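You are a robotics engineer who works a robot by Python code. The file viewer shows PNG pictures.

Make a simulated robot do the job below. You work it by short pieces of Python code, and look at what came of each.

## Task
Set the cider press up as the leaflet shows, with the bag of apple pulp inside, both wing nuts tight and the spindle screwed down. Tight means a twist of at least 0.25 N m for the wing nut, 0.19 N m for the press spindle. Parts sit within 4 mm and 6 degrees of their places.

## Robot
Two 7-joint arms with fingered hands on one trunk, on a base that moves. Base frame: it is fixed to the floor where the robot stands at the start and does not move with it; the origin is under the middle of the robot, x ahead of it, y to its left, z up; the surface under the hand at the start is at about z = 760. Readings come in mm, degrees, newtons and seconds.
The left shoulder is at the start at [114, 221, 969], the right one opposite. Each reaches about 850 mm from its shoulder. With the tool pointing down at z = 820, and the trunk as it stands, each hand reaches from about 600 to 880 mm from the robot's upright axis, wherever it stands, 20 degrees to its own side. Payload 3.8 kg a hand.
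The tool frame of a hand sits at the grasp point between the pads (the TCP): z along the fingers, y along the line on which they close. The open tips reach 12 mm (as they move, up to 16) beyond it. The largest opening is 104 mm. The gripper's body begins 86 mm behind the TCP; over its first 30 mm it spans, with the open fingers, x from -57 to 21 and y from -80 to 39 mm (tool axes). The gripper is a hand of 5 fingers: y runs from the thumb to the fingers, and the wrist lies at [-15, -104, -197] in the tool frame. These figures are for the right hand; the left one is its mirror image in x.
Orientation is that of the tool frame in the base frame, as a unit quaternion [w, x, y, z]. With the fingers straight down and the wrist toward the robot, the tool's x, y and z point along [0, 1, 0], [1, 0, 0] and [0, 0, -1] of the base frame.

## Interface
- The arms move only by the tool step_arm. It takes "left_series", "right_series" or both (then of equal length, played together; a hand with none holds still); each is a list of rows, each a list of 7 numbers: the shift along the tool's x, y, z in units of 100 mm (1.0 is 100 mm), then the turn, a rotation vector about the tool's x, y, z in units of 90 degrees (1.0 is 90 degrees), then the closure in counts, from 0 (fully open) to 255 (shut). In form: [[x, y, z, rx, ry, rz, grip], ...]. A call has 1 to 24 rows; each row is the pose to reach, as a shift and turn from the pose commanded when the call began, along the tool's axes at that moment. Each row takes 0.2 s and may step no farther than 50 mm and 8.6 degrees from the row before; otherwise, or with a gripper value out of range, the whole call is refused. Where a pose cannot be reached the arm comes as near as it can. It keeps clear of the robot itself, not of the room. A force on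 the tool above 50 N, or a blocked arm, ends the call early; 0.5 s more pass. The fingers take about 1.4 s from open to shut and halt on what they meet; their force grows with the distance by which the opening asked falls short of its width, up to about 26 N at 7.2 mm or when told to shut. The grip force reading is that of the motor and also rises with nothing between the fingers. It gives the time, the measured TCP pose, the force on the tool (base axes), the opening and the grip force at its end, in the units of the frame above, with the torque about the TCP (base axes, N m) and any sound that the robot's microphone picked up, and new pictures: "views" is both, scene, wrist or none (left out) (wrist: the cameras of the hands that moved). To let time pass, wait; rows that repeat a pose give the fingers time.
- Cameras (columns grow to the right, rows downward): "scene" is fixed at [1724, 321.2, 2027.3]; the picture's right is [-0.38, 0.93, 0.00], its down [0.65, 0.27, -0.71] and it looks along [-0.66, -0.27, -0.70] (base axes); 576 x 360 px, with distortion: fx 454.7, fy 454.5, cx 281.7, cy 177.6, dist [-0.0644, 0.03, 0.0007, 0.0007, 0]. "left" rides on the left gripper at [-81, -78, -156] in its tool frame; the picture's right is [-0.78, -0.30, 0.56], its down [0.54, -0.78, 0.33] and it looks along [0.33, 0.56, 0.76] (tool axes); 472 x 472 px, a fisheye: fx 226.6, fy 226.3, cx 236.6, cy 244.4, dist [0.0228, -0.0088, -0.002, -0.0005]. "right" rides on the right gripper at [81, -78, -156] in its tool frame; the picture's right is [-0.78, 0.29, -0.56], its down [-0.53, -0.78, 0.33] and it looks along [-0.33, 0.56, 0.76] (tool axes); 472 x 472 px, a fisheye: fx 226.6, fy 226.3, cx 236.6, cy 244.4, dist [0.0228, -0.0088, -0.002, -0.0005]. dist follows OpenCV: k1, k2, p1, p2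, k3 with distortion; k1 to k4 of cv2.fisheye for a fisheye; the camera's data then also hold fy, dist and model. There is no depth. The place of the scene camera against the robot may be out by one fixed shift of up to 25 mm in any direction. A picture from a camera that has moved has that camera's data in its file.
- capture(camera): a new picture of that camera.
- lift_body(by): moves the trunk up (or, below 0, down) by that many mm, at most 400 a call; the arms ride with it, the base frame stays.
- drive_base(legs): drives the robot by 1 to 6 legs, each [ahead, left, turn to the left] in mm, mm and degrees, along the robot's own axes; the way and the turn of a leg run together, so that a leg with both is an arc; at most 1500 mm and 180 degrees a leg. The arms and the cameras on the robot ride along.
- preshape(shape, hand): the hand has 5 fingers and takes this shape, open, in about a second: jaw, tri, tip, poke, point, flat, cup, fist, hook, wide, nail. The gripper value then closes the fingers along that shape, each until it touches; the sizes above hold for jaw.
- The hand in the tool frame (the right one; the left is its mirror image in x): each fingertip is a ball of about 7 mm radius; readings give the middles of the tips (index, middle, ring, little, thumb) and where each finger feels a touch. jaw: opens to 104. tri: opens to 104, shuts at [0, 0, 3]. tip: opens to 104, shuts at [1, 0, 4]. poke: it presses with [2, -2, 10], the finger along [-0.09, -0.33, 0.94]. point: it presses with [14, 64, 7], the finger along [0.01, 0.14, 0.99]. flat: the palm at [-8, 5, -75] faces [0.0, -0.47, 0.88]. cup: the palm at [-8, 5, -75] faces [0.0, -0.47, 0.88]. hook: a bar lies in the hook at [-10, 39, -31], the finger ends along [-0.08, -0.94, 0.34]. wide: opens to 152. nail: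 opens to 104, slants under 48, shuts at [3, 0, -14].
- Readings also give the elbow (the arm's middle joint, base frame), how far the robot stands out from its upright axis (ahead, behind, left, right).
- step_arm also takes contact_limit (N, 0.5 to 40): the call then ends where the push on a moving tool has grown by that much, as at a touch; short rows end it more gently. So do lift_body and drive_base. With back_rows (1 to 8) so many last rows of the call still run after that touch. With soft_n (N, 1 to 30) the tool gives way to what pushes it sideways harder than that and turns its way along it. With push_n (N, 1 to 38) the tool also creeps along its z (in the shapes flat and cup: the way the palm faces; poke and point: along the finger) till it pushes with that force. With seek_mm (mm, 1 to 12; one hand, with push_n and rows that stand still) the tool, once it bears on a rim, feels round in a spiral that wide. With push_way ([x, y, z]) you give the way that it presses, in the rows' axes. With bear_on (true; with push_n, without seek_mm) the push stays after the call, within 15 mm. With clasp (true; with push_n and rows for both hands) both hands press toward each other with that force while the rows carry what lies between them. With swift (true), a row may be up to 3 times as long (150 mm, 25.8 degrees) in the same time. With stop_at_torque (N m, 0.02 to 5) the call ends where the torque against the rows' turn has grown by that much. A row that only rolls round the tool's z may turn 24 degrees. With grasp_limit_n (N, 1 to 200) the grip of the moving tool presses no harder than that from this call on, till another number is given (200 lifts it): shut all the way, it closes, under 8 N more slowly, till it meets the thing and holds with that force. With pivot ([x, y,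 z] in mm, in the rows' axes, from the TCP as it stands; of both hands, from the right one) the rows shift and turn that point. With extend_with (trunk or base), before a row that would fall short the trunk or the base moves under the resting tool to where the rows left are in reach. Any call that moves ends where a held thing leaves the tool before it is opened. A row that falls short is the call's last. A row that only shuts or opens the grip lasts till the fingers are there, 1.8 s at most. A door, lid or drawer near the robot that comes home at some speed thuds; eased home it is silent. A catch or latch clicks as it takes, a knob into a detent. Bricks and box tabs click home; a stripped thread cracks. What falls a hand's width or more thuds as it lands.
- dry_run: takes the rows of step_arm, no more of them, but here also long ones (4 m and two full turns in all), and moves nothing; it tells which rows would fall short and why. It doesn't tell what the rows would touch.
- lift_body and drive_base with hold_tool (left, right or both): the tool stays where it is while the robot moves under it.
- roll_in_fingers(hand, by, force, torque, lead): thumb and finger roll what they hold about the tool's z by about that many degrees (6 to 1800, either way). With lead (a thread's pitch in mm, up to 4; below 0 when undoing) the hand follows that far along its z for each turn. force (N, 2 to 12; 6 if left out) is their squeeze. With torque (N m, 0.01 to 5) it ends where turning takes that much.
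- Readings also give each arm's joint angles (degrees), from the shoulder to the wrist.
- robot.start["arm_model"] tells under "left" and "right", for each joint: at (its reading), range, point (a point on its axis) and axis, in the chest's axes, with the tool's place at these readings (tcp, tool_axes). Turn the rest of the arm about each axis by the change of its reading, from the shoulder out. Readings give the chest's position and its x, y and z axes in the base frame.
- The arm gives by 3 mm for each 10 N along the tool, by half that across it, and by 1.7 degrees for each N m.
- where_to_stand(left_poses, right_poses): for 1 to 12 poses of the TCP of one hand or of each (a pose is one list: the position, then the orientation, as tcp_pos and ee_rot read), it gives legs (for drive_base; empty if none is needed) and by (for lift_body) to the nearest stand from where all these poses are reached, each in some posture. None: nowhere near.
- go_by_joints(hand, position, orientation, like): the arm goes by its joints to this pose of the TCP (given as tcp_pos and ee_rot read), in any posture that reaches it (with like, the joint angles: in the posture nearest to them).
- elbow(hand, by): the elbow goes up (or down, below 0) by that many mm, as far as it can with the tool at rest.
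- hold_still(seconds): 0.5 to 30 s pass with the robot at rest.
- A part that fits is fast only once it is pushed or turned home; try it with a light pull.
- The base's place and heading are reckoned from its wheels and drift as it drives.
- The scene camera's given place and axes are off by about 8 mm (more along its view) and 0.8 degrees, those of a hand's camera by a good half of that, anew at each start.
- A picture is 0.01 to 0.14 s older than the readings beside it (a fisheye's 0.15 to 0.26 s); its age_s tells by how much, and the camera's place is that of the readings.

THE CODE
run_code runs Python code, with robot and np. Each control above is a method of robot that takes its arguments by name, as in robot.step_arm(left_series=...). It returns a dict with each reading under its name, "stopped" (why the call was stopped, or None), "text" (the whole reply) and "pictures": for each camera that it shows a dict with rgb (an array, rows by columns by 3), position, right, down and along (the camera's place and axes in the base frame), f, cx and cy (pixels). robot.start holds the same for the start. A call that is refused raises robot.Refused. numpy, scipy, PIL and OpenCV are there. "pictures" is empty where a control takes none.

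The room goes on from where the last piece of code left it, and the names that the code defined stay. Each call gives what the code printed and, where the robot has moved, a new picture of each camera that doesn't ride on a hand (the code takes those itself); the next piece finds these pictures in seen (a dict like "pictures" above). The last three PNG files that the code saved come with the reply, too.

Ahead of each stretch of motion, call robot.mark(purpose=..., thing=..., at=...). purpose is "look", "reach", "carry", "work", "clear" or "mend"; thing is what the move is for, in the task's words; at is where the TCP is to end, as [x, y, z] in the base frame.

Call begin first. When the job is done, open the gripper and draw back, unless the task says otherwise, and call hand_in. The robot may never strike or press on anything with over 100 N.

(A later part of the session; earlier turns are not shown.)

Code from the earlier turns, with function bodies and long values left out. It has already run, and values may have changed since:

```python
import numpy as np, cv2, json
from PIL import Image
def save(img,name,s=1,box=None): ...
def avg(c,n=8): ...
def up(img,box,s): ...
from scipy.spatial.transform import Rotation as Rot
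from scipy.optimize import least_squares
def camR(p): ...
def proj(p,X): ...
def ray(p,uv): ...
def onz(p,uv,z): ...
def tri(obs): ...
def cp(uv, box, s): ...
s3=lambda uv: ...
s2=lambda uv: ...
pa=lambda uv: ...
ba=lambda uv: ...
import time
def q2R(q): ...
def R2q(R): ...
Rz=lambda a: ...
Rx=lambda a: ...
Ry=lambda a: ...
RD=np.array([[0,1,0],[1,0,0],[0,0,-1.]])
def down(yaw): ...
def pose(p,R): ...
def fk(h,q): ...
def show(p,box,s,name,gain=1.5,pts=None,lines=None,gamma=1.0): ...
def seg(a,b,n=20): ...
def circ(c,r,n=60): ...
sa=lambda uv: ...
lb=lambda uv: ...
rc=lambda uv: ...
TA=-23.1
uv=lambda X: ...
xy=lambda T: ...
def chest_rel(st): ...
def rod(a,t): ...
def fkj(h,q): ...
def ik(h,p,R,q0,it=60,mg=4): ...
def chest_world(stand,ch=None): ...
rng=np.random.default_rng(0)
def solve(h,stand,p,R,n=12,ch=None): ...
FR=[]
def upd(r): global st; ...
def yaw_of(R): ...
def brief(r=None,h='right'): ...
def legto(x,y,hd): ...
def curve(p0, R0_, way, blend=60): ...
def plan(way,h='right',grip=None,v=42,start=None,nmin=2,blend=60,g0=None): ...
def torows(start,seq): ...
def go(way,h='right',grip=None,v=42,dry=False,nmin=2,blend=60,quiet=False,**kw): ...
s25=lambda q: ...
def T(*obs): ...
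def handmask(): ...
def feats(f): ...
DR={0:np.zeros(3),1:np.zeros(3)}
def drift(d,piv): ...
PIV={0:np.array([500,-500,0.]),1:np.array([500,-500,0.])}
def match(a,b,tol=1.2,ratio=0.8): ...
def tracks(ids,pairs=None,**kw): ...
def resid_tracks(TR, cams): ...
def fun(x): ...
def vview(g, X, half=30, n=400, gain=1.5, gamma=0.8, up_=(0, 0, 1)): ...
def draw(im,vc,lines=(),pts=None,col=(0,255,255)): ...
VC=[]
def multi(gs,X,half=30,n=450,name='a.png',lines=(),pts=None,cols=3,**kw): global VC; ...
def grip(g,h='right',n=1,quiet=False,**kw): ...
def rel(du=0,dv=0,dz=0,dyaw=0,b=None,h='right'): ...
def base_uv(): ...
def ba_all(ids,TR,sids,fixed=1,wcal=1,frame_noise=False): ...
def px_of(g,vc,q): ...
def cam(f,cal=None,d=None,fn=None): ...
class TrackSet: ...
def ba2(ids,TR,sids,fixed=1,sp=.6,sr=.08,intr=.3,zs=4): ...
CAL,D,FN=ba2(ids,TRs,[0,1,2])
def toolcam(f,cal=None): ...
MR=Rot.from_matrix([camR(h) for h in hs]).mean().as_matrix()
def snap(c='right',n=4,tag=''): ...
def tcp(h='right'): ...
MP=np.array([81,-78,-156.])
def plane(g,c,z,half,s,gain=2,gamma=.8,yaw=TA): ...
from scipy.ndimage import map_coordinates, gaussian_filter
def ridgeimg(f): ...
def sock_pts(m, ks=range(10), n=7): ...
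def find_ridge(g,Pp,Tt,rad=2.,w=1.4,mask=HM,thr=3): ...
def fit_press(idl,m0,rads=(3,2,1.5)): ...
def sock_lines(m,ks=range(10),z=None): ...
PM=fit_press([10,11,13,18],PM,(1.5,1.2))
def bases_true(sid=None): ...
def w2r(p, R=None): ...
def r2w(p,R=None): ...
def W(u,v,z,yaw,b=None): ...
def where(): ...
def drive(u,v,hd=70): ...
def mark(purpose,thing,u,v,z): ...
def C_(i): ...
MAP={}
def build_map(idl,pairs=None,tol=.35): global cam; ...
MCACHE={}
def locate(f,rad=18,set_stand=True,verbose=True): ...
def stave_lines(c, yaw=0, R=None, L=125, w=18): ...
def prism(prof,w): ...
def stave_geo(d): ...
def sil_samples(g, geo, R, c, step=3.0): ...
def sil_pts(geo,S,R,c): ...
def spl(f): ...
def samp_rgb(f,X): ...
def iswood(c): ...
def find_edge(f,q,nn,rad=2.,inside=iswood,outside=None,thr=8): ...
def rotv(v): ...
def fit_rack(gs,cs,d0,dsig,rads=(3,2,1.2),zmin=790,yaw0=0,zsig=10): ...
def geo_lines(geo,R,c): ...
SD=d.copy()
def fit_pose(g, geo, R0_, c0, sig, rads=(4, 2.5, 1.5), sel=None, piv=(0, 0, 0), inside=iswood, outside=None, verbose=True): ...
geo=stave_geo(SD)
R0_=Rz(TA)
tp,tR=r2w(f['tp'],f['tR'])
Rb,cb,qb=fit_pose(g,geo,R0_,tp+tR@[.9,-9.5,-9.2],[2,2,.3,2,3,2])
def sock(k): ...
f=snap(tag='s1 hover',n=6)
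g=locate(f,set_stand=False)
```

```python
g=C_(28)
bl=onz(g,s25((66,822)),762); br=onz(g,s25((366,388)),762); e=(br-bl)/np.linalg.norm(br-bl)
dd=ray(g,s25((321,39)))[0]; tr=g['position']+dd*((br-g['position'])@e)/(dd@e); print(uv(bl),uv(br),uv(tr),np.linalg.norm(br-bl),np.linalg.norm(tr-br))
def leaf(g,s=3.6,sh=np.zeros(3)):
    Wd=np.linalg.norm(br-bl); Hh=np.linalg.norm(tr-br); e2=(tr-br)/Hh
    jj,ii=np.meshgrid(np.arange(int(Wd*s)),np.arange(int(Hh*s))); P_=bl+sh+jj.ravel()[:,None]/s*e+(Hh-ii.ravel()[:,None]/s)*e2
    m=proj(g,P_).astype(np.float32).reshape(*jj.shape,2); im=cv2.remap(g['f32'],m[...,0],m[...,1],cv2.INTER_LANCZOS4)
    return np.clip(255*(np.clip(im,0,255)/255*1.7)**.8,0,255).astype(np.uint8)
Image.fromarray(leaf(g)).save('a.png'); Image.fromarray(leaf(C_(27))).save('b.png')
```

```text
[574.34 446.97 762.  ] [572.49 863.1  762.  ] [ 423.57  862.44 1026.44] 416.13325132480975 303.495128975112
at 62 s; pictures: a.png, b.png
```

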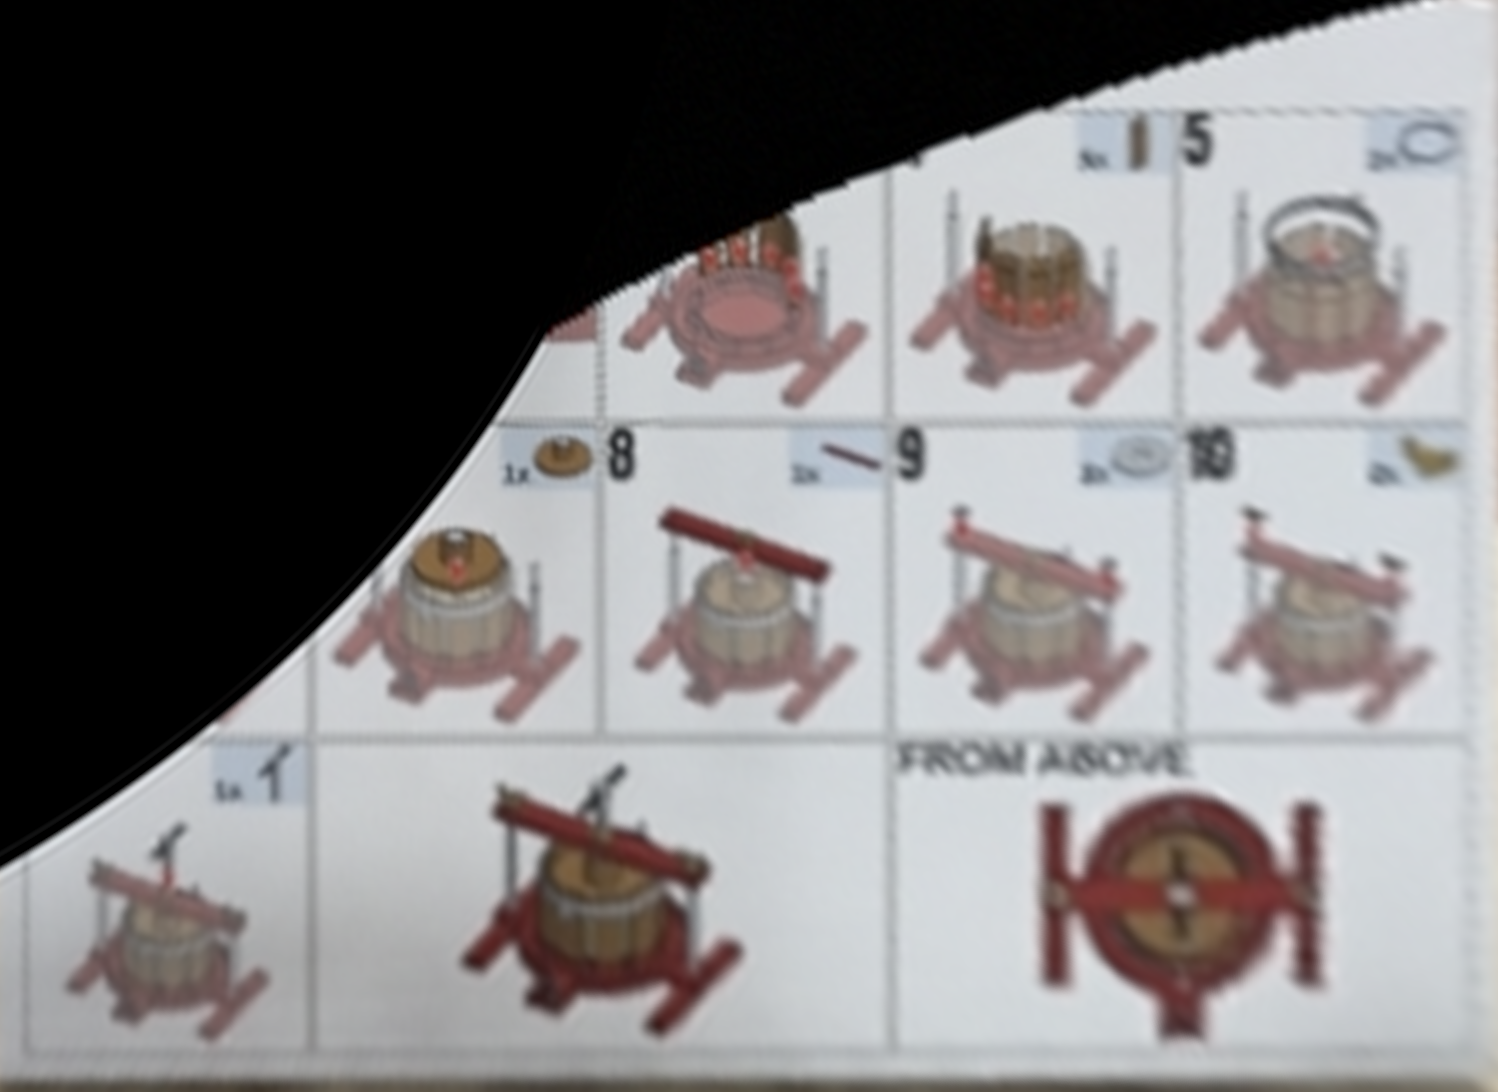

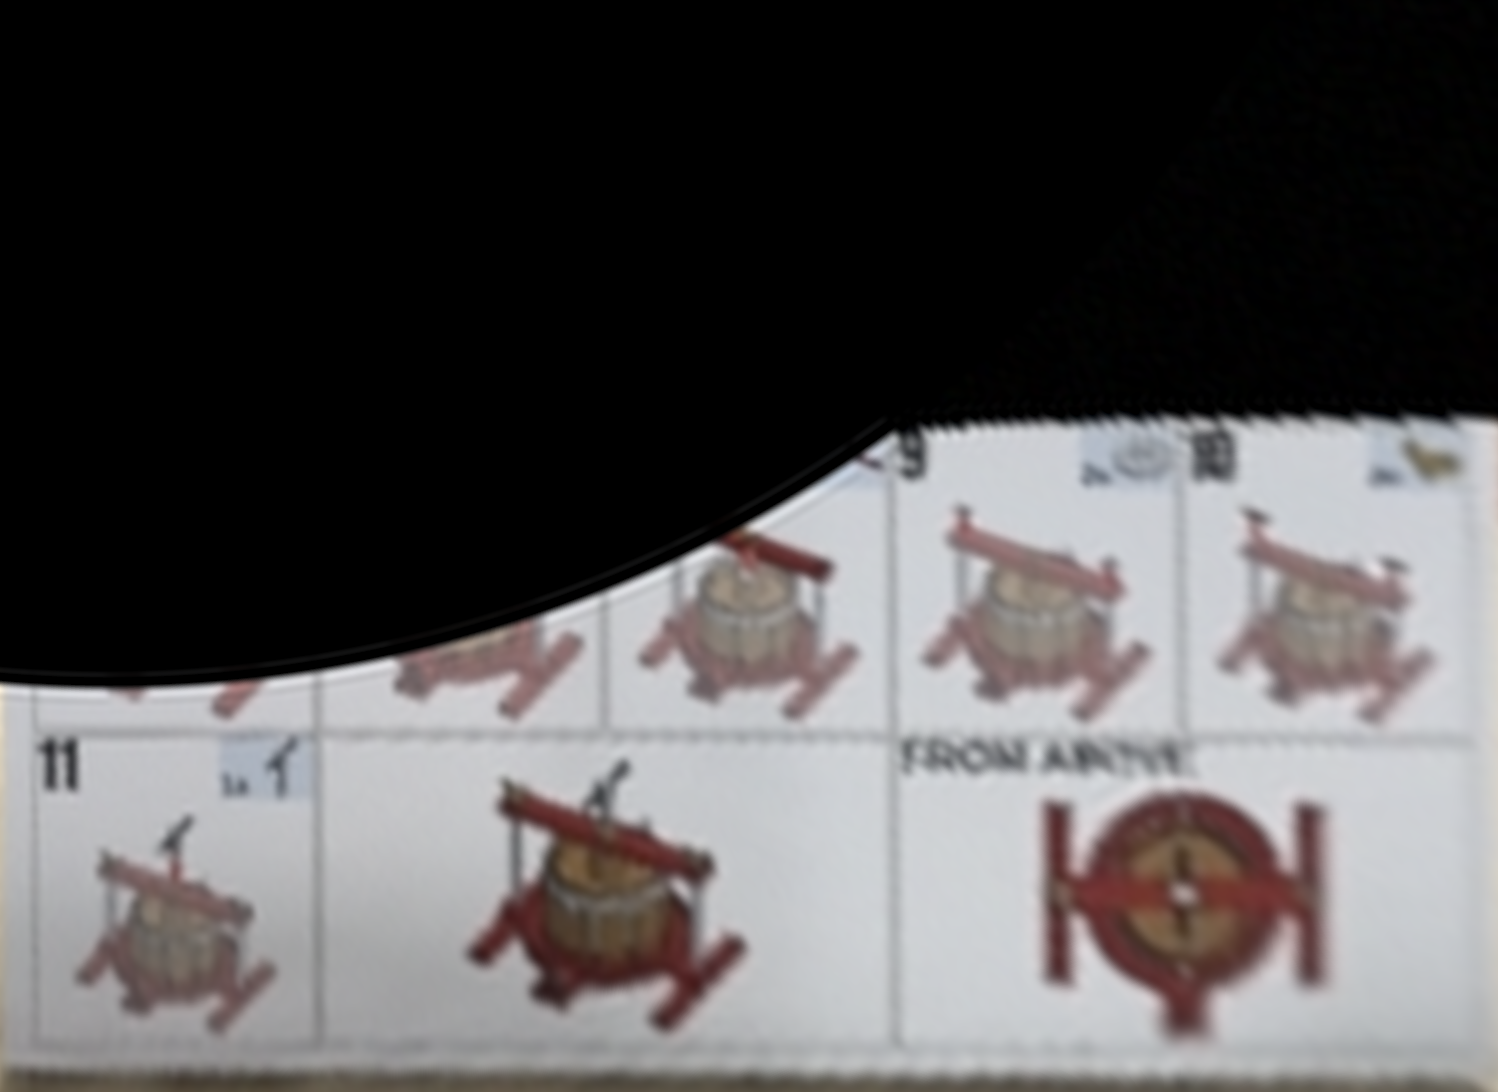

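```python
def press_pose(f,ks=range(10),rads=(6,3,1.5,1.2),sig=(4,4,1.5,.3,.3,.6),m=None,x0=None,verbose=True,occl=None):
    m=PM if m is None else m; Pp,Tt,K=sock_pts(m,ks); x=np.zeros(6) if x0 is None else x0.copy(); sig=np.array(sig,float)
    # coarse search in the plane
    I=ridgeimg(f); Rm=I-gaussian_filter(I,1.8); Rm=gaussian_filter(np.clip(Rm,-15,15)*f['red'],.5); g=cam(f); best=(-1e9,0,0)
    if rads[0]>3:
        for dx in np.arange(-rads[0]*2,rads[0]*2+.1,1.):
            for dy in np.arange(-rads[0]*2,rads[0]*2+.1,1.):
                q=proj(g,Pp-[dx,dy,0]); s=map_coordinates(Rm,[q[:,1],q[:,0]],order=1).sum()
                if s>best[0]: best=(s,dx,dy)
        x[:2]=best[1:]; rads=rads[1:]
    for rad in rads:
        g=cam(f,fn=x); q,nn,ok=find_ridge(g,Pp,Tt,rad)
        if occl is not None: ok&=~occl(g,Pp)
        def fun(x):
            r=((proj(cam(f,fn=x),Pp)-q)*nn).sum(1)[ok]/.4
            return np.r_[np.sign(r)*np.sqrt(2*np.log1p(r*r/2)),x/sig]
        sol=least_squares(fun,x,x_scale=np.minimum(sig,1)); x=sol.x
    if verbose: print('frame',f['i'],'fn',x,'n',ok.sum(),'med',round(float(np.median(np.abs(sol.fun[:-6]))*.4),2))
    return x,(q,nn,ok)
POBS={}
for i in (10,11,13,14,17,18,26,27,28):
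    FN[i],POBS[i]=press_pose(FR[i])
```

```text
frame 10 fn [-0.48 -0.69  2.    0.1   0.14  0.1 ] n 200 med 0.1
frame 11 fn [-0.98 -0.81 -0.78  0.08 -0.2   0.01] n 200 med 0.1
frame 13 fn [-1.4  -0.81  0.99  0.2  -0.38  0.06] n 149 med 0.15
frame 14 fn [-0.22  0.42 -2.21 -0.13 -0.5   0.04] n 92 med 0.32
frame 17 fn [ 0.29 -1.14 -1.52 -0.07 -0.69  0.14] n 88 med 0.32
frame 18 fn [ 0.42  0.92 -0.44 -0.22  0.   -0.16] n 200 med 0.1
frame 26 fn [-0.64 -1.2   1.9   0.09  0.1   0.08] n 200 med 0.1
frame 27 fn [-4.29  2.59  2.47 -0.04 -0.17 -0.05] n 177 med 0.1
frame 28 fn [-4.61  4.31 -0.6   0.28 -0.13 -0.05] n 159 med 0.1
at 62 s; pictures: none, as the robot has not moved
```

```python
def joint(idl,TR,fixed,intr=.1,loose=(),sp=.7,sr=.15,extra=None):
    sids=sorted(set(FR[i]['sid'] for i in idl)); free=[s for s in sids if s not in fixed]; ts=TrackSet(TR) if TR else None; nf=16+3*len(free)
    def unpack(x):
        D={s:DR[s] for s in sids}; D.update({s:x[16+3*k:19+3*k] for k,s in enumerate(free)})
        return D,{a:x[nf+6*k:nf+6*k+6] for k,a in enumerate(idl)}
    sig=np.r_[4,4,4,.4,.4,.4,intr,intr*3,intr*3,[1e3]*7,[1e3]*(3*len(free)),np.concatenate([np.array([sp,sp,sp,sr,sr,sr*1.5])*(2 if a in loose else 1) for a in idl])]
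    x0=np.r_[np.zeros(9),PM,np.concatenate([DR[s] for s in free]) if free else [],np.zeros(6*len(idl))]
    def fun(x):
        D,N=unpack(x); cams={a:cam(FR[a],x[:9],D[FR[a]['sid']],N[a]) for a in idl}; Pp,_,_=sock_pts(x[9:16]); out=[]
        for a in idl:
            if a in POBS:
                q,nn,ok=POBS[a]; r=((proj(cams[a],Pp)-q)*nn).sum(1)[ok]/.35; out.append(np.sign(r)*np.sqrt(2*np.log1p(r*r/2)))
        if ts:
            r,X=ts.res(cams); r=r/.3; n2=(r**2).sum(1,keepdims=True); out.append((r*np.sqrt(2*np.log1p(n2/2)/np.maximum(n2,1e-12))).ravel())
        if extra: out.append(extra(x[:9],cams))
        return np.concatenate(out+[(x-x0)/sig])
    xs=x0.copy(); xs[:9]=CAL; xs[nf:]=np.concatenate([FN.get(a,np.zeros(6)) for a in idl])
    sol=least_squares(fun,xs,x_scale=np.minimum(sig,1),max_nfev=20); D,N=unpack(sol.x)
    print('cal',sol.x[:9],'cost',round(sol.cost,1),'\nsd',np.sqrt(np.diag(np.linalg.inv(sol.jac.T@sol.jac)))[:9]); print('PM',uv([*sol.x[9:11],0])[:2],sol.x[11]-TA,sol.x[12:16],D)
    for a in idl: print(a,N[a])
    return sol.x[:9],sol.x[9:16],D,N
idl=[10,11,13,14,17,18,26,27,28]
MC0=dict(MCACHE); MCACHE={}; MAP0=dict(MAP); build_map(idl,tol=.7); TRp=MAP['TR']
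res1=joint(idl,[],fixed=[2],loose=(10,11))
res2=joint(idl,TRp,fixed=[2],loose=(10,11))
```

```text
map points 1817
cal [ 1.43  1.22 -0.05  0.11  0.08  0.15 -0.05  0.56  0.22] cost 239.9 
sd [1.34 1.44 4.   0.2  0.15 0.25 0.09 0.25 0.26]
PM [768.17 525.52] -19.181530250835074 [819.09  76.81  19.84   7.93] {2: array([-14.59,  -8.03,  -0.21]), 4: array([-18.51, -17.12,  -0.91])}
10 [-0.07  0.08  0.49  0.11  0.3   0.03]
11 [-0.72 -0.24 -0.87  0.07  0.12  0.06]
13 [-0.66  0.08  1.55  0.09  0.05  0.09]
14 [ 0.18  0.46 -0.67  0.02 -0.13  0.01]
17 [ 0.79 -0.56  0.06 -0.07 -0.28  0.05]
18 [-0.11  0.06 -0.76 -0.05  0.09 -0.16]
26 [ 0.3   0.04 -0.16 -0.    0.1  -0.02]
27 [-0.52 -0.3   1.11 -0.13  0.04 -0.04]
28 [ 0.23  0.26 -1.04  0.08 -0.05  0.02]
cal [ 0.43  4.1  -0.29 -0.07 -0.09  0.22 -0.04  0.48  0.2 ] cost 1269.5 
sd [0.95 1.01 3.94 0.17 0.12 0.22 0.07 0.22 0.21]
PM [770.49 525.34] -19.24838987815484 [819.57  76.69  19.81   7.92] {2: array([-14.59,  -8.03,  -0.21]), 4: array([-17.45, -18.41,  -0.83])}
10 [-0.09  0.55  0.24 -0.02  0.19  0.08]
11 [-0.81 -0.38 -1.03  0.07  0.01  0.08]
13 [-1.    0.18  1.77  0.09 -0.12  0.09]
14 [ 0.31  0.52 -0.71  0.06 -0.08 -0.01]
17 [ 0.83 -0.64 -0.02  0.01 -0.24  0.08]
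18 [ 0.07 -0.1  -0.78 -0.08  0.03 -0.17]
26 [ 0.47  0.02 -0.23  0.09  0.13  0.06]
27 [-0.76 -0.5   1.53 -0.15  0.01 -0.02]
28 [ 0.29  0.47 -1.35 -0.12 -0.12 -0.1 ]
at 62 s; pictures: none, as the robot has not moved
```

```python
CAL,PM,D,N=res2; DR.update(D); FN.update(N)
for i in (0,2,3,4,5,8,9,19,20,21,22,24,25): FN[i]=np.zeros(6)
idl=[0,2,3,4,5,8,10,11,13,14,17,18,19,20,21,22,25,26,27,28]
man=[[(0,s2((422,545))),(2,s25((485,948))),(3,s25((335,737))),(4,s25((191,1083))),(19,s25((274,899))),(20,s25((177,532)))],
[(2,s25((703,981))),(3,s25((611,651))),(4,s25((488,684))),(5,s25((555,620))),(19,s25((564,633))),(20,s25((457,390)))],
[(2,s25((646,1021))),(3,s25((576,723))),(4,s25((490,811))),(19,s25((551,737))),(20,s25((447,469)))],
[(3,s25((746,879))),(4,s25((781,854))),(19,s25((777,830)))],[(3,s25((642,986))),(4,s25((712,1041))),(5,s25((849,995))),(19,s25((706,984))),(20,s25((610,729)))],
[(3,s25((566,761))),(4,s25((500,992))),(5,s25((713,1049))),(20,s25((418,461)))],[(2,s25((346,826))),(3,s25((152,711))),(19,s25((68,921))),(20,s25((7,603)))],
[(3,s25((525,525))),(4,s25((281,539))),(5,s25((248,469))),(19,s25((416,503)))]]
t0=time.time(); MCACHE={}
pairs=[(a,b) for a in idl for b in idl if a<b and np.linalg.norm(FR[a]['position']-FR[b]['position'])<420]
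build_map(idl,pairs,tol=.7); TRa=MAP['TR']; ts=TrackSet(TRa); _,X=ts.res({a:C_(a) for a in idl}); dist=np.linalg.norm(X-[600,0,900],axis=1)
TRa=[t for t,d_ in zip(TRa,dist) if (d_<1400 and len(t)>=2 and rng.random()<(1 if len(t)>2 else .5)) or len(t)>=4]; print(len(TRa),time.time()-t0)
res3=joint(idl,TRa+man*3,fixed=[1],loose=(2,3,4,5,10,11)); print(time.time()-t0)
```

```text
map points 3447
1228 12.782287359237671
cal [ 0.56  2.52 -0.28 -0.08 -0.06  0.19  0.07  0.76  0.24] cost 1292.2 
sd [0.8  0.78 3.99 0.11 0.09 0.13 0.07 0.22 0.21]
PM [936.79 637.76] -24.26371174208358 [819.72  76.56  19.78   7.91] {0: array([-1.11, -2.7 ,  0.15]), 1: array([0., 0., 0.]), 2: array([170.89,  32.89,  -5.27]), 3: array([-8.46, -3.98, -0.72]), 4: array([164.54,  27.81,  -5.85])}
0 [-0.    0.   -0.22 -0.04 -0.06 -0.  ]
2 [ 1.56 -1.18 -0.47 -0.12 -0.01 -0.17]
3 [-1.94 -0.84  1.13  0.07 -0.01 -0.1 ]
4 [ 0.86  0.4  -0.17  0.15  0.18 -0.12]
5 [ 0.59  1.21 -1.14  0.03 -0.06 -0.06]
8 [-0.27  0.1  -0.37 -0.03  0.05 -0.04]
10 [-0.5   1.09  0.27 -0.05  0.11  0.06]
11 [-1.13 -0.27 -1.    0.04 -0.01  0.1 ]
13 [-0.94  0.23  1.87  0.08 -0.08  0.11]
14 [ 0.62  0.34 -0.55  0.13  0.06  0.02]
17 [ 1.13 -0.84  0.11  0.09 -0.09  0.1 ]
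18 [-0.4   0.06 -0.87 -0.09 -0.05 -0.16]
19 [ 0.12 -0.38 -0.07  0.17 -0.06  0.06]
20 [ 0.88 -0.46 -0.03  0.02  0.05  0.12]
21 [ 0.04 -0.18  0.52 -0.08 -0.09  0.18]
22 [-0.24  0.47 -0.2  -0.09  0.01  0.19]
25 [-0.8   0.54  0.53  0.02 -0.05 -0.39]
26 [ 0.56 -0.36 -0.38  0.05  0.05  0.  ]
27 [-0.6  -0.49  1.38 -0.14 -0.02 -0.06]
28 [ 0.04  0.85 -1.38 -0.12 -0.12 -0.09]
72.41601061820984
at 62 s; pictures: none, as the robot has not moved
```

```python
CAL,PMn,D,N=res3; FN.update(N)
Ro,to=drift(DR[2],PIV[2]); Rn,tn=drift(D[2],PIV[2]); RT=Ro@Rn.T; tT=to-RT@tn; dy=DR[2][2]-D[2][2]
PM=PMn.copy(); PM[:2]=(RT@[PMn[0],PMn[1],0]+tT)[:2]; PM[2]+=dy
R4,t4=drift(D[4],PIV[4]); DR[4]=np.r_[(RT@(R4@PIV[4]+t4)+tT-PIV[4])[:2],D[4][2]+dy]
for s in (0,3): DR[s]=D[s].copy()
print(uv([*PM[:2],0]),PM[2]-TA,PM[3:],DR)
KEY=idl; MCACHE={}; build_map(KEY,pairs)
d,PS,obs=fit_rack([C_(19),C_(20),C_(21),C_(22)],[xy([600,v,893]) for v in(-375,-428,-481)]+[xy([546,v,893]) for v in(-375,-428)],SD,[1,1,1,2,1,2,.01])
SD=d.copy(); geo=stave_geo(SD)
def tool_of(g):
    # tool pose that goes with a (corrected) camera
    Rc=camR(g)@rotv(CAL[3:6]).T; tR=Rc@MR.T; return g['position']-tR@(MP+CAL[:3]),tR
tp,tR=tool_of(C_(22)); print('stave top in tool before closing',tR.T@(PS[2][1]-tp))
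ztop=(tR.T@(PS[2][1]-tp))[2]
RST=RD.T@np.eye(3)   # stave axes in the tool frame (shoulder toward the fingers)
for i in (24,26,28):
    g=C_(i) if i in KEY else cam(FR[i]); tp,tR=tool_of(g)
    Rb,cb,qb=fit_pose(g,geo,tR@RST,tp+tR@[0,-2.5,ztop],[2,2,.3,2,3,2]); print('top',tR.T@(cb-tp),'bottom',tR.T@(cb+Rb@[2.5,0,-SD[6]]-tp))
multi([g],tp-[0,0,65],55,900,'a.png',gain=2.8,lines=geo_lines(geo,Rb,cb)+sock_lines(PM))
```

```text
[768.92 525.27   0.  ] -19.211087014208374 [819.72  76.56  19.78   7.91] {0: array([-1.11, -2.7 ,  0.15]), 1: array([0., 0., 0.]), 2: array([-14.59,  -8.03,  -0.21]), 3: array([-8.46, -3.98, -0.72]), 4: array([-17.76, -17.06,  -0.8 ])}
map points 4123
dims [ 18.43   9.56   7.46  17.94   4.27   6.12 125.  ] z 892.9354877853921 yaw -0.3642651316904857 n 655 med 0.24130777707847537
[ 604.64 -374.66] [-0.38  0.46]
[ 604.63 -428.84] [0.12 0.16]
[ 604.32 -481.6 ] [0.88 0.85]
[ 548.74 -375.24] [-0.38  0.13]
[ 548.65 -427.89] [-0.67 -0.49]
stave top in tool before closing [-0.04  4.86 -9.54]
fit [ 0.2   0.96  0.05 -2.3   0.69  0.56] n 58 med 0.22
top [ 0.96 -2.3  -9.59] bottom [ -4.05  -1.27 115.33]
fit [ 1.06  0.25  0.07 -1.16  2.02  0.44] n 59 med 0.12
top [ 0.25 -1.44 -9.61] bottom [ -2.28  -3.33 115.38]
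fit [ 0.44  0.68  0.17 -1.17  1.8  -0.01] n 83 med 0.16
top [ 0.68 -2.06 -9.71] bottom [ -1.87  -3.48 115.28]
at 62 s; pictures: a.png
```

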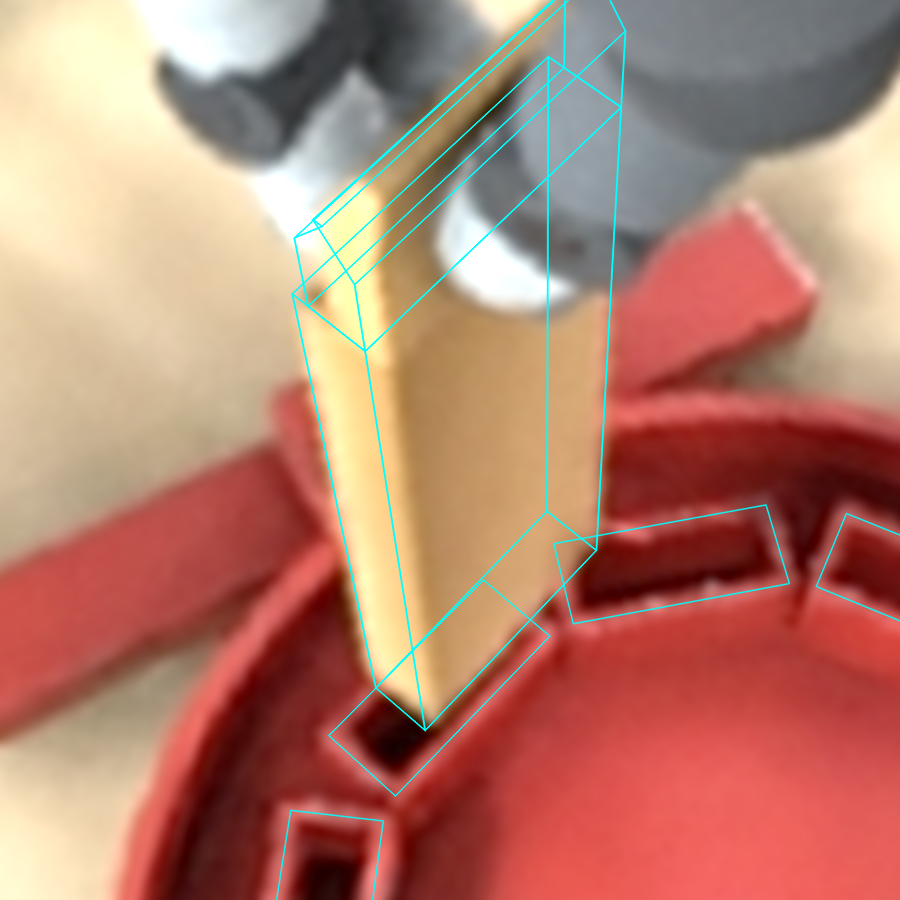

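```python
ts=TrackSet(man); r_,X=ts.res({a:C_(a) for a in KEY}); print(uv(X)); print(np.abs(r_).mean())
g=C_(28); tp,tR=tool_of(g)
multi([g],tp-[0,0,52],48,1200,'a.png',gain=2.2)
g2=cam(FR[24]); tp2,tR2=tool_of(g2)
im,vc2=vview(g2,tp2-[0,0,52],48,1200,gain=2.4); Image.fromarray(im).save('b.png')
```

```text
[[ 632.7  -270.98  820.79]
 [ 888.44 -331.73  797.05]
 [ 827.29 -369.82  778.02]
 [ 883.27 -607.14  791.9 ]
 [ 726.66 -598.82  777.76]
 [ 739.02 -363.83  878.04]
 [ 530.33 -183.25  761.49]
 [ 911.96 -182.91  761.93]]
0.24858186584359537
at 62 s; pictures: a.png, b.png
```

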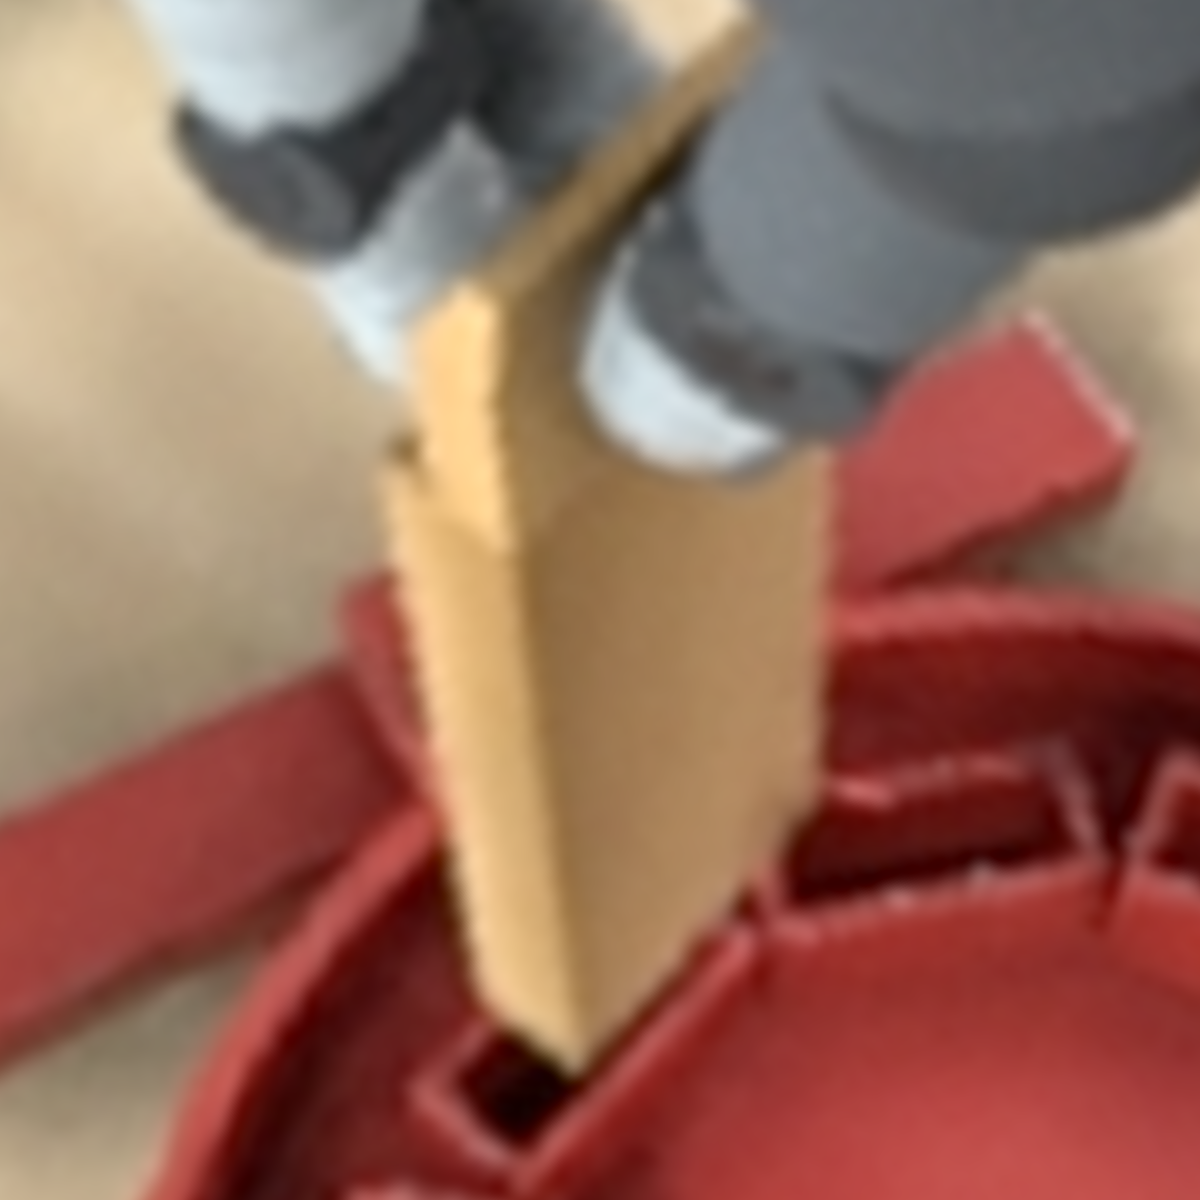

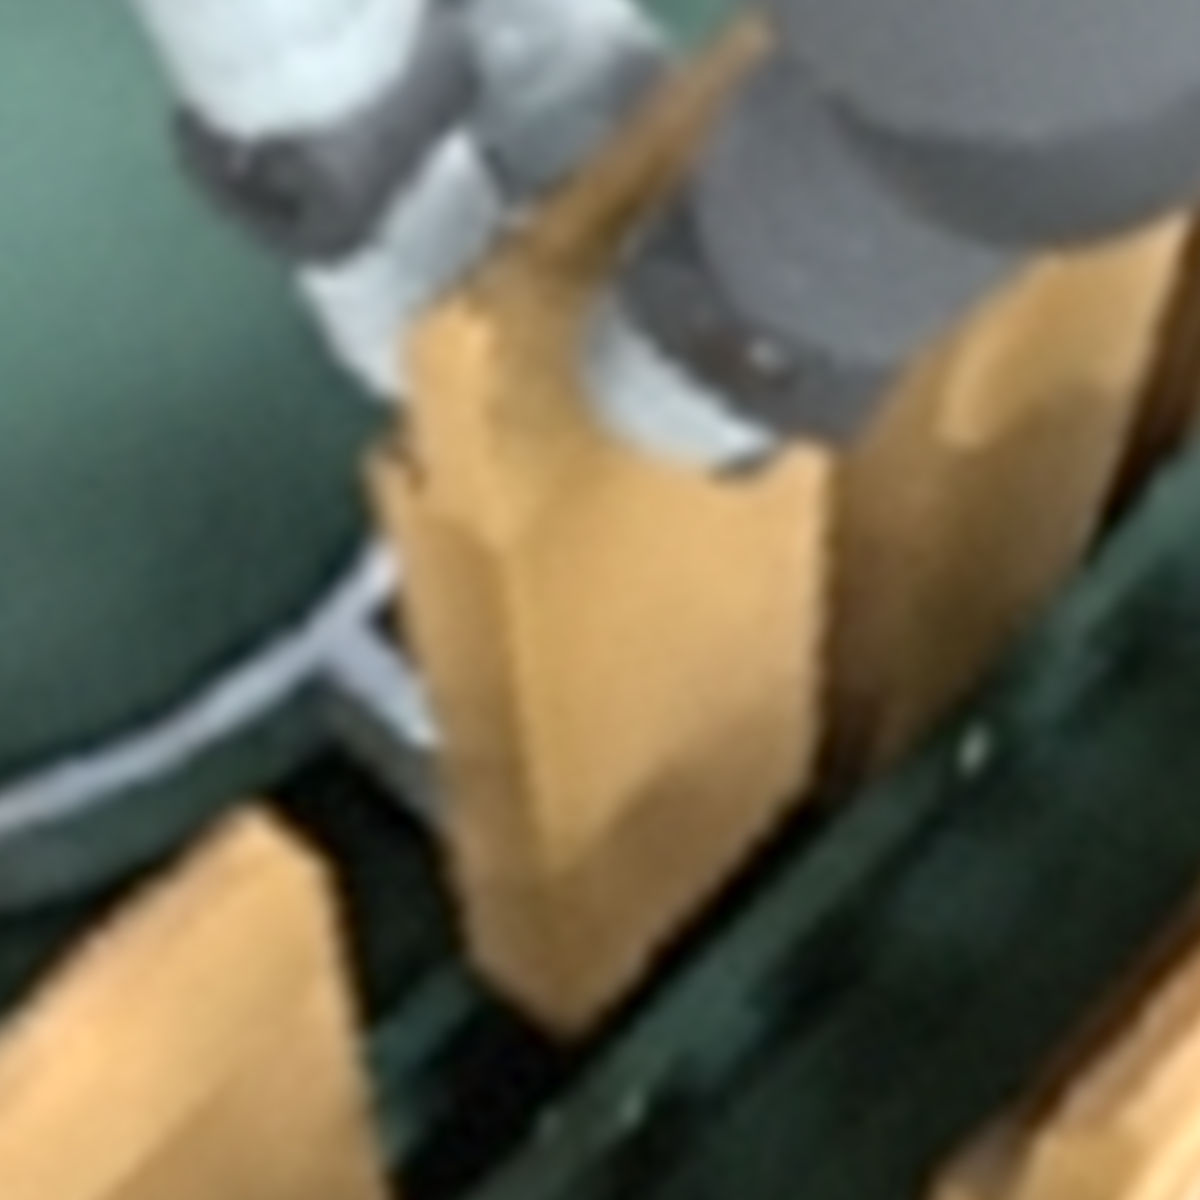

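```python
vc=VC[0]
pk=np.array([(497,298),(465,280),(410,338),(430,495),(380,462),(518,553),(477,993),(580,1070),(822,805)],float)
def mp(d):
    w,tb,tt,hs,tf,cd,L=d; a=-tt/2
    return np.array([(a,w,0),(a+tf,w,0),(a+tt,w,-cd),(a+tt,w,-hs),(a+tb,w,-hs),(a,w,-hs),(a+tb,w,-L),(a,w,-L),(a,-w,-L)])
def fun(x):
    R=tR@RST@rotv(x[3:6]); c=tp+tR@x[:3]; d=x[6:]
    e=proj(vc,seg(R@[-d[2]/2,-d[0],-25]+c,R@[-d[2]/2,-d[0],-70]+c,50)); 
    return np.r_[(proj(vc,mp(d)@R.T+c)-pk).ravel()/4,(np.interp(455,e[:,1],e[:,0])-835)/4,(x[2]+9.5)/1.,(d[6]-130)/1.5,(x[1]+2.5)/1]
sol=least_squares(fun,np.r_[0,-2.5,-9.5,0,0,0,17,12,7,22,3,8,130]); print(sol.x,sol.fun.round(1))
```

```text
[ -4.25   0.3  -10.66  -0.01   2.18   2.29  18.58  12.85   8.02  30.22   2.21  11.32 129.24] [-1.1  0.4 -0.1  0.1 -0.3  0.   0.9 -0.2  0.4 -1.3  0.8  1.2  0.6  0.  -0.3  0.4 -1.7 -0.3  1.2 -1.2 -0.5  2.8]
at 62 s; pictures: none, as the robot has not moved
```

```python
def stave_geo(d):
    w,tb,tt,hs,tf,cd,L=d; a=-tt/2
    return [prism([(a,-hs),(a+tb,-hs),(a+tb,-L),(a,-L)],w),prism([(a,0),(a+tf,0),(-a,-cd),(-a,-hs),(a,-hs)],w)]
SD=np.array([18.2,12.4,8,29,2.5,10,130.])
d,PS,obs=fit_rack([C_(19),C_(20),C_(21),C_(22)],[xy([604,v,892]) for v in(-375,-429,-483)]+[xy([549,v,892]) for v in(-375,-429)],SD,[.3,.2,.5,2,.7,1.5,.01],rads=(3,2,1.2,1.2))
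multi([C_(19),C_(21),C_(22)],xy([595,-440,870]),70,600,'b.png',gain=2.8,lines=sum([geo_lines(stave_geo(d),R,c) for R,c in PS],[]))
tp2,tR2=tool_of(C_(22)); print('stave top in tool before closing',tR2.T@(PS[2][1]-tp2))
geo=stave_geo(SD)
def held_fit(g,x0=(0,-2.5,-9.5),flip=False,r0=(0,0,0),sig=(1.5,3,1.,3,3,3),rads=(4,2.5,1.5,1.2),verbose=True,sel=None):
    tp,tR=tool_of(g); R0_=tR@RST@(Rz(180) if flip else np.eye(3))@rotv(r0); c0=tp+tR@np.array(x0,float); x=np.zeros(6); sig=np.array(sig,float); piv=np.array([0,0,-12.])
    def unp(x):
        R=R0_@rotv(x[3:]); return R,c0+R0_@(x[:3]+piv)-R@piv
    w,tb,tt,hs,tf,cd,L=SD; sg=-1 if flip else 1
    E=np.c_[np.full(20,(-tt/2+tb) if flip else -tt/2),np.full(20,sg*w),np.linspace(-hs-8,-L+6,20)]
    for rad in rads:
        R,c=unp(x); S=sil_samples(g,geo,R,c); X=sil_pts(geo,S,R,c); nn=np.array([s[4] for s in S]); q0=proj(g,X)
        q,ok=find_edge(FR[g['i']],q0,nn,rad); Lc=(X-c)@R; Lt=(X-tp)@tR
        ok&=~((Lt[:,0]<-8)&(Lt[:,2]<38)); ok&=~((Lt[:,2]<6)&(Lt[:,0]<2))
        if sel is not None: ok&=sel(X)
        S=[s for s,o in zip(S,ok) if o]; q=q[ok]; nn=nn[ok]; wt=np.where(Lc[ok][:,2]<-L+1,1.5,1)
        e0=proj(g,E@R.T+c); t=e0[-1]-e0[0]; en=np.tile(np.array([-t[1],t[0]])/np.linalg.norm(t),(20,1))
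        eq,eok=find_edge(FR[g['i']],e0,en,min(rad,2.5),outside=iswood,thr=6)
        def fun(x):
            R,c=unp(x); r=np.r_[((proj(g,sil_pts(geo,S,R,c))-q)*nn).sum(1),((proj(g,E@R.T+c)-eq)*en).sum(1)[eok]]/max(.35,rad/4)
            return np.r_[np.sign(r)*np.sqrt(2*np.log1p(r*r/2))*np.r_[wt,np.full(eok.sum(),.7)],x/sig]
        sol=least_squares(fun,x,x_scale=np.minimum(sig,1)); x=sol.x
    R,c=unp(x); bot=c+R@[(tb-tt)/2,0,-L]
    if verbose: print('held: top',tR.T@(c-tp),'bottom',tR.T@(bot-tp),'rot',Rot.from_matrix((tR@RST@(Rz(180) if flip else np.eye(3))).T@R).as_rotvec(degrees=True),'n',len(S),eok.sum(),'med',round(float(np.median(np.abs(sol.fun[:-6]))*.35),2))
    return R,c,bot
for i in (24,26,27,28):
    g=C_(i) if i in KEY else cam(FR[i]); Rb,cb,bot=held_fit(g,(-2,-2,-9.5))
multi([g],tp-[0,0,60],52,1000,'a.png',gain=2.4,lines=geo_lines(geo,Rb,cb)+sock_lines(PM))
print(uv(bot),uv(sock(3)[0]))
```

```text
dims [ 18.42  13.2    7.5   34.81   1.9    3.78 130.  ] z 887.8247339029568 yaw 0.03259469061173545 n 659 med 0.2823544385287743
[ 604.95 -374.61] [-0.29  0.55]
[ 604.91 -429.3 ] [-1.26 -0.28]
[ 604.64 -483.79] [-1.47 -1.2 ]
[ 549.34 -374.98] [-0.33  0.54]
[ 549.25 -429.05] [-0.35 -0.4 ]
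stave top in tool before closing [-2.22  5.19 -4.43]
held: top [ -1.76  -0.83 -10.14] bottom [ -6.56  -0.15 119.79] rot [-2.13  0.69  1.05] n 55 11 med 0.15
held: top [-2.59  0.28 -9.85] bottom [ -5.04  -2.21 120.12] rot [-1.08  2.07  0.29] n 50 18 med 0.11
held: top [ -2.02  -0.72 -10.78] bottom [ -4.04  -2.42 119.21] rot [-0.89  1.74  2.2 ] n 74 19 med 0.17
held: top [ -2.59  -0.57 -10.45] bottom [ -3.88  -2.44 119.55] rot [-0.57  1.8   1.16] n 76 19 med 0.13
[767.82 590.62 877.9 ] [770.53 601.82 819.72]
at 62 s; pictures: b.png, a.png
```

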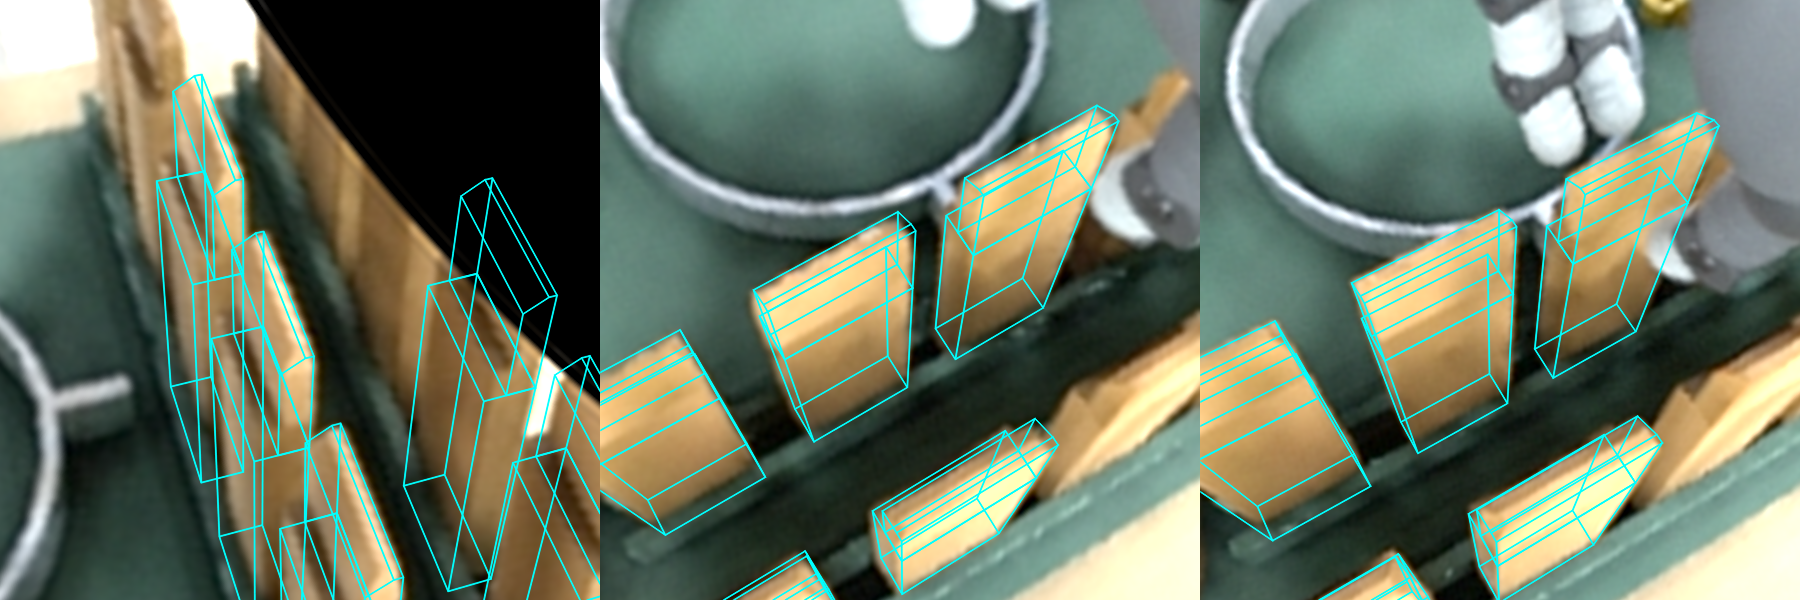

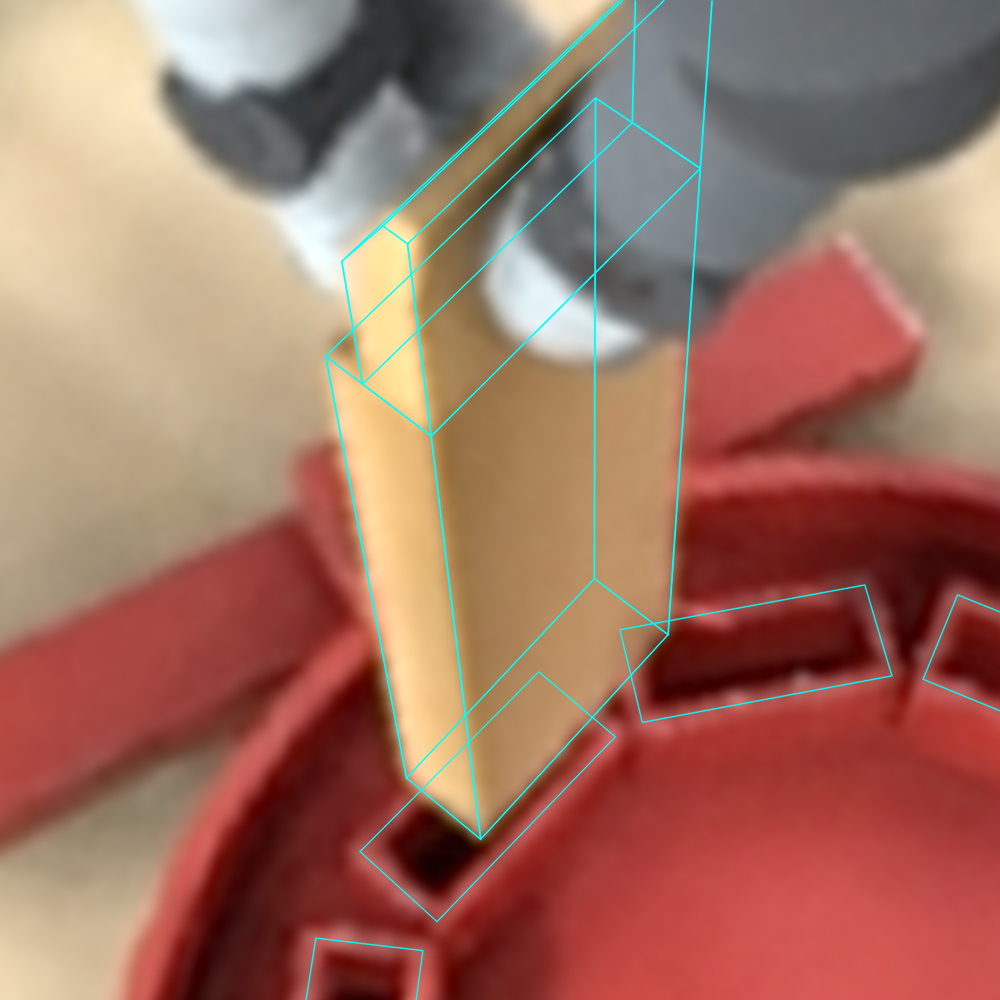

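```python
def to_rep(g,pdes,Rdes):
    # reported-frame pose that puts the tool (as seen through corrected camera g) at the world pose given
    tp,tR=tool_of(g); return g['tp']+g['tR']@(tR.T@(pdes-tp)), g['tR']@(tR.T@Rdes)
def part_to(g,Rp,pp,Rd_,pd_):
    tp,tR=tool_of(g); Rn=Rd_@Rp.T; return to_rep(g,pd_+Rn@(tp-pp),Rn@tR)
cs_,Rs_=sock(3)
tg=part_to(g,Rb,bot,Rs_,cs_+[0,0,8]); up_=(tg[0]+[0,0,25],tg[1])
go([up_,tg],v=22)
def stave_occl(R,c):
    def oc(g,Pp):
        h=cv2.convexHull(proj(g,np.vstack([V for V,F in geo])@R.T+c).astype(np.float32))
        return np.array([cv2.pointPolygonTest(h,(float(a),float(b)),True)>-2 for a,b in proj(g,Pp)])
    return oc
PLACED={}
def look_sock(k,flip=False,x0=(-2.5,-.6,-10.4),r0=(0,0,0),name='a.png',rads=(4,2,1.2)):
    f=snap(tag='sock%d'%k,n=5); g=cam(f); Rb,cb,bot=held_fit(g,x0,flip,r0,verbose=False)
    ocs=[stave_occl(Rb,cb)]+[stave_occl(*v) for v in PLACED.values()]
    FN[f['i']],POBS[f['i']]=press_pose(f,ks=[j for j in range(10) if j not in PLACED],rads=rads,occl=lambda g,Pp:np.any([o(g,Pp) for o in ocs],0))
    POBS.pop(f['i']) if PLACED else None
    g=C_(f['i']); Rb,cb,bot=held_fit(g,x0,flip,r0); cs_,Rs_=sock(k)
    print('foot - socket (out, along, up)',Rs_.T@(bot-cs_),'turn',Rot.from_matrix(Rs_.T@Rb).as_rotvec(degrees=True))
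    multi([g],bot+[0,0,20],50,800,name,gain=2.4,lines=geo_lines(geo,Rb,cb)+sock_lines(PM))
    return g,Rb,cb,bot
g,Rb,cb,bot=look_sock(3,r0=(-.6,1.8,1))
```

```text
t 63.6 stop None | uv [772.5 622.4 947.9] yaw 88.7 zaxis [-0.01  0.02 -1.  ] F [-0.4, 0.7, -0.7] T [-0.03, -0.01, 0.03] open 0.6 gf 15.5
   q [71.9, 92.0, -78.3, 67.3, 127.1, -54.3, -55.1] elbow [ 542.  302. 1198.] base [199.1, 360.7, 48.3] chestz 1206.2
   >> right_touch: [[7.9, 0.7, 4.2], [-8.3, 0.8, 4.0], -, -, [-0.1, -6.0, 2.7]]
   >> right joints allow a turn about the tool's z of: [180.0, -40.0]
frame 29 fn [ 0.4  -1.32 -0.46  0.02 -0.1   0.01] n 149 med 0.11
held: top [ -1.72  -0.97 -11.3 ] bottom [ -3.76  -2.86 118.69] rot [-0.9   1.81  1.56] n 76 19 med 0.11
foot - socket (out, along, up) [-1.3   0.62  9.2 ] turn [-0.03  0.39  0.72]
at 64 s; pictures: scene, a.png
```

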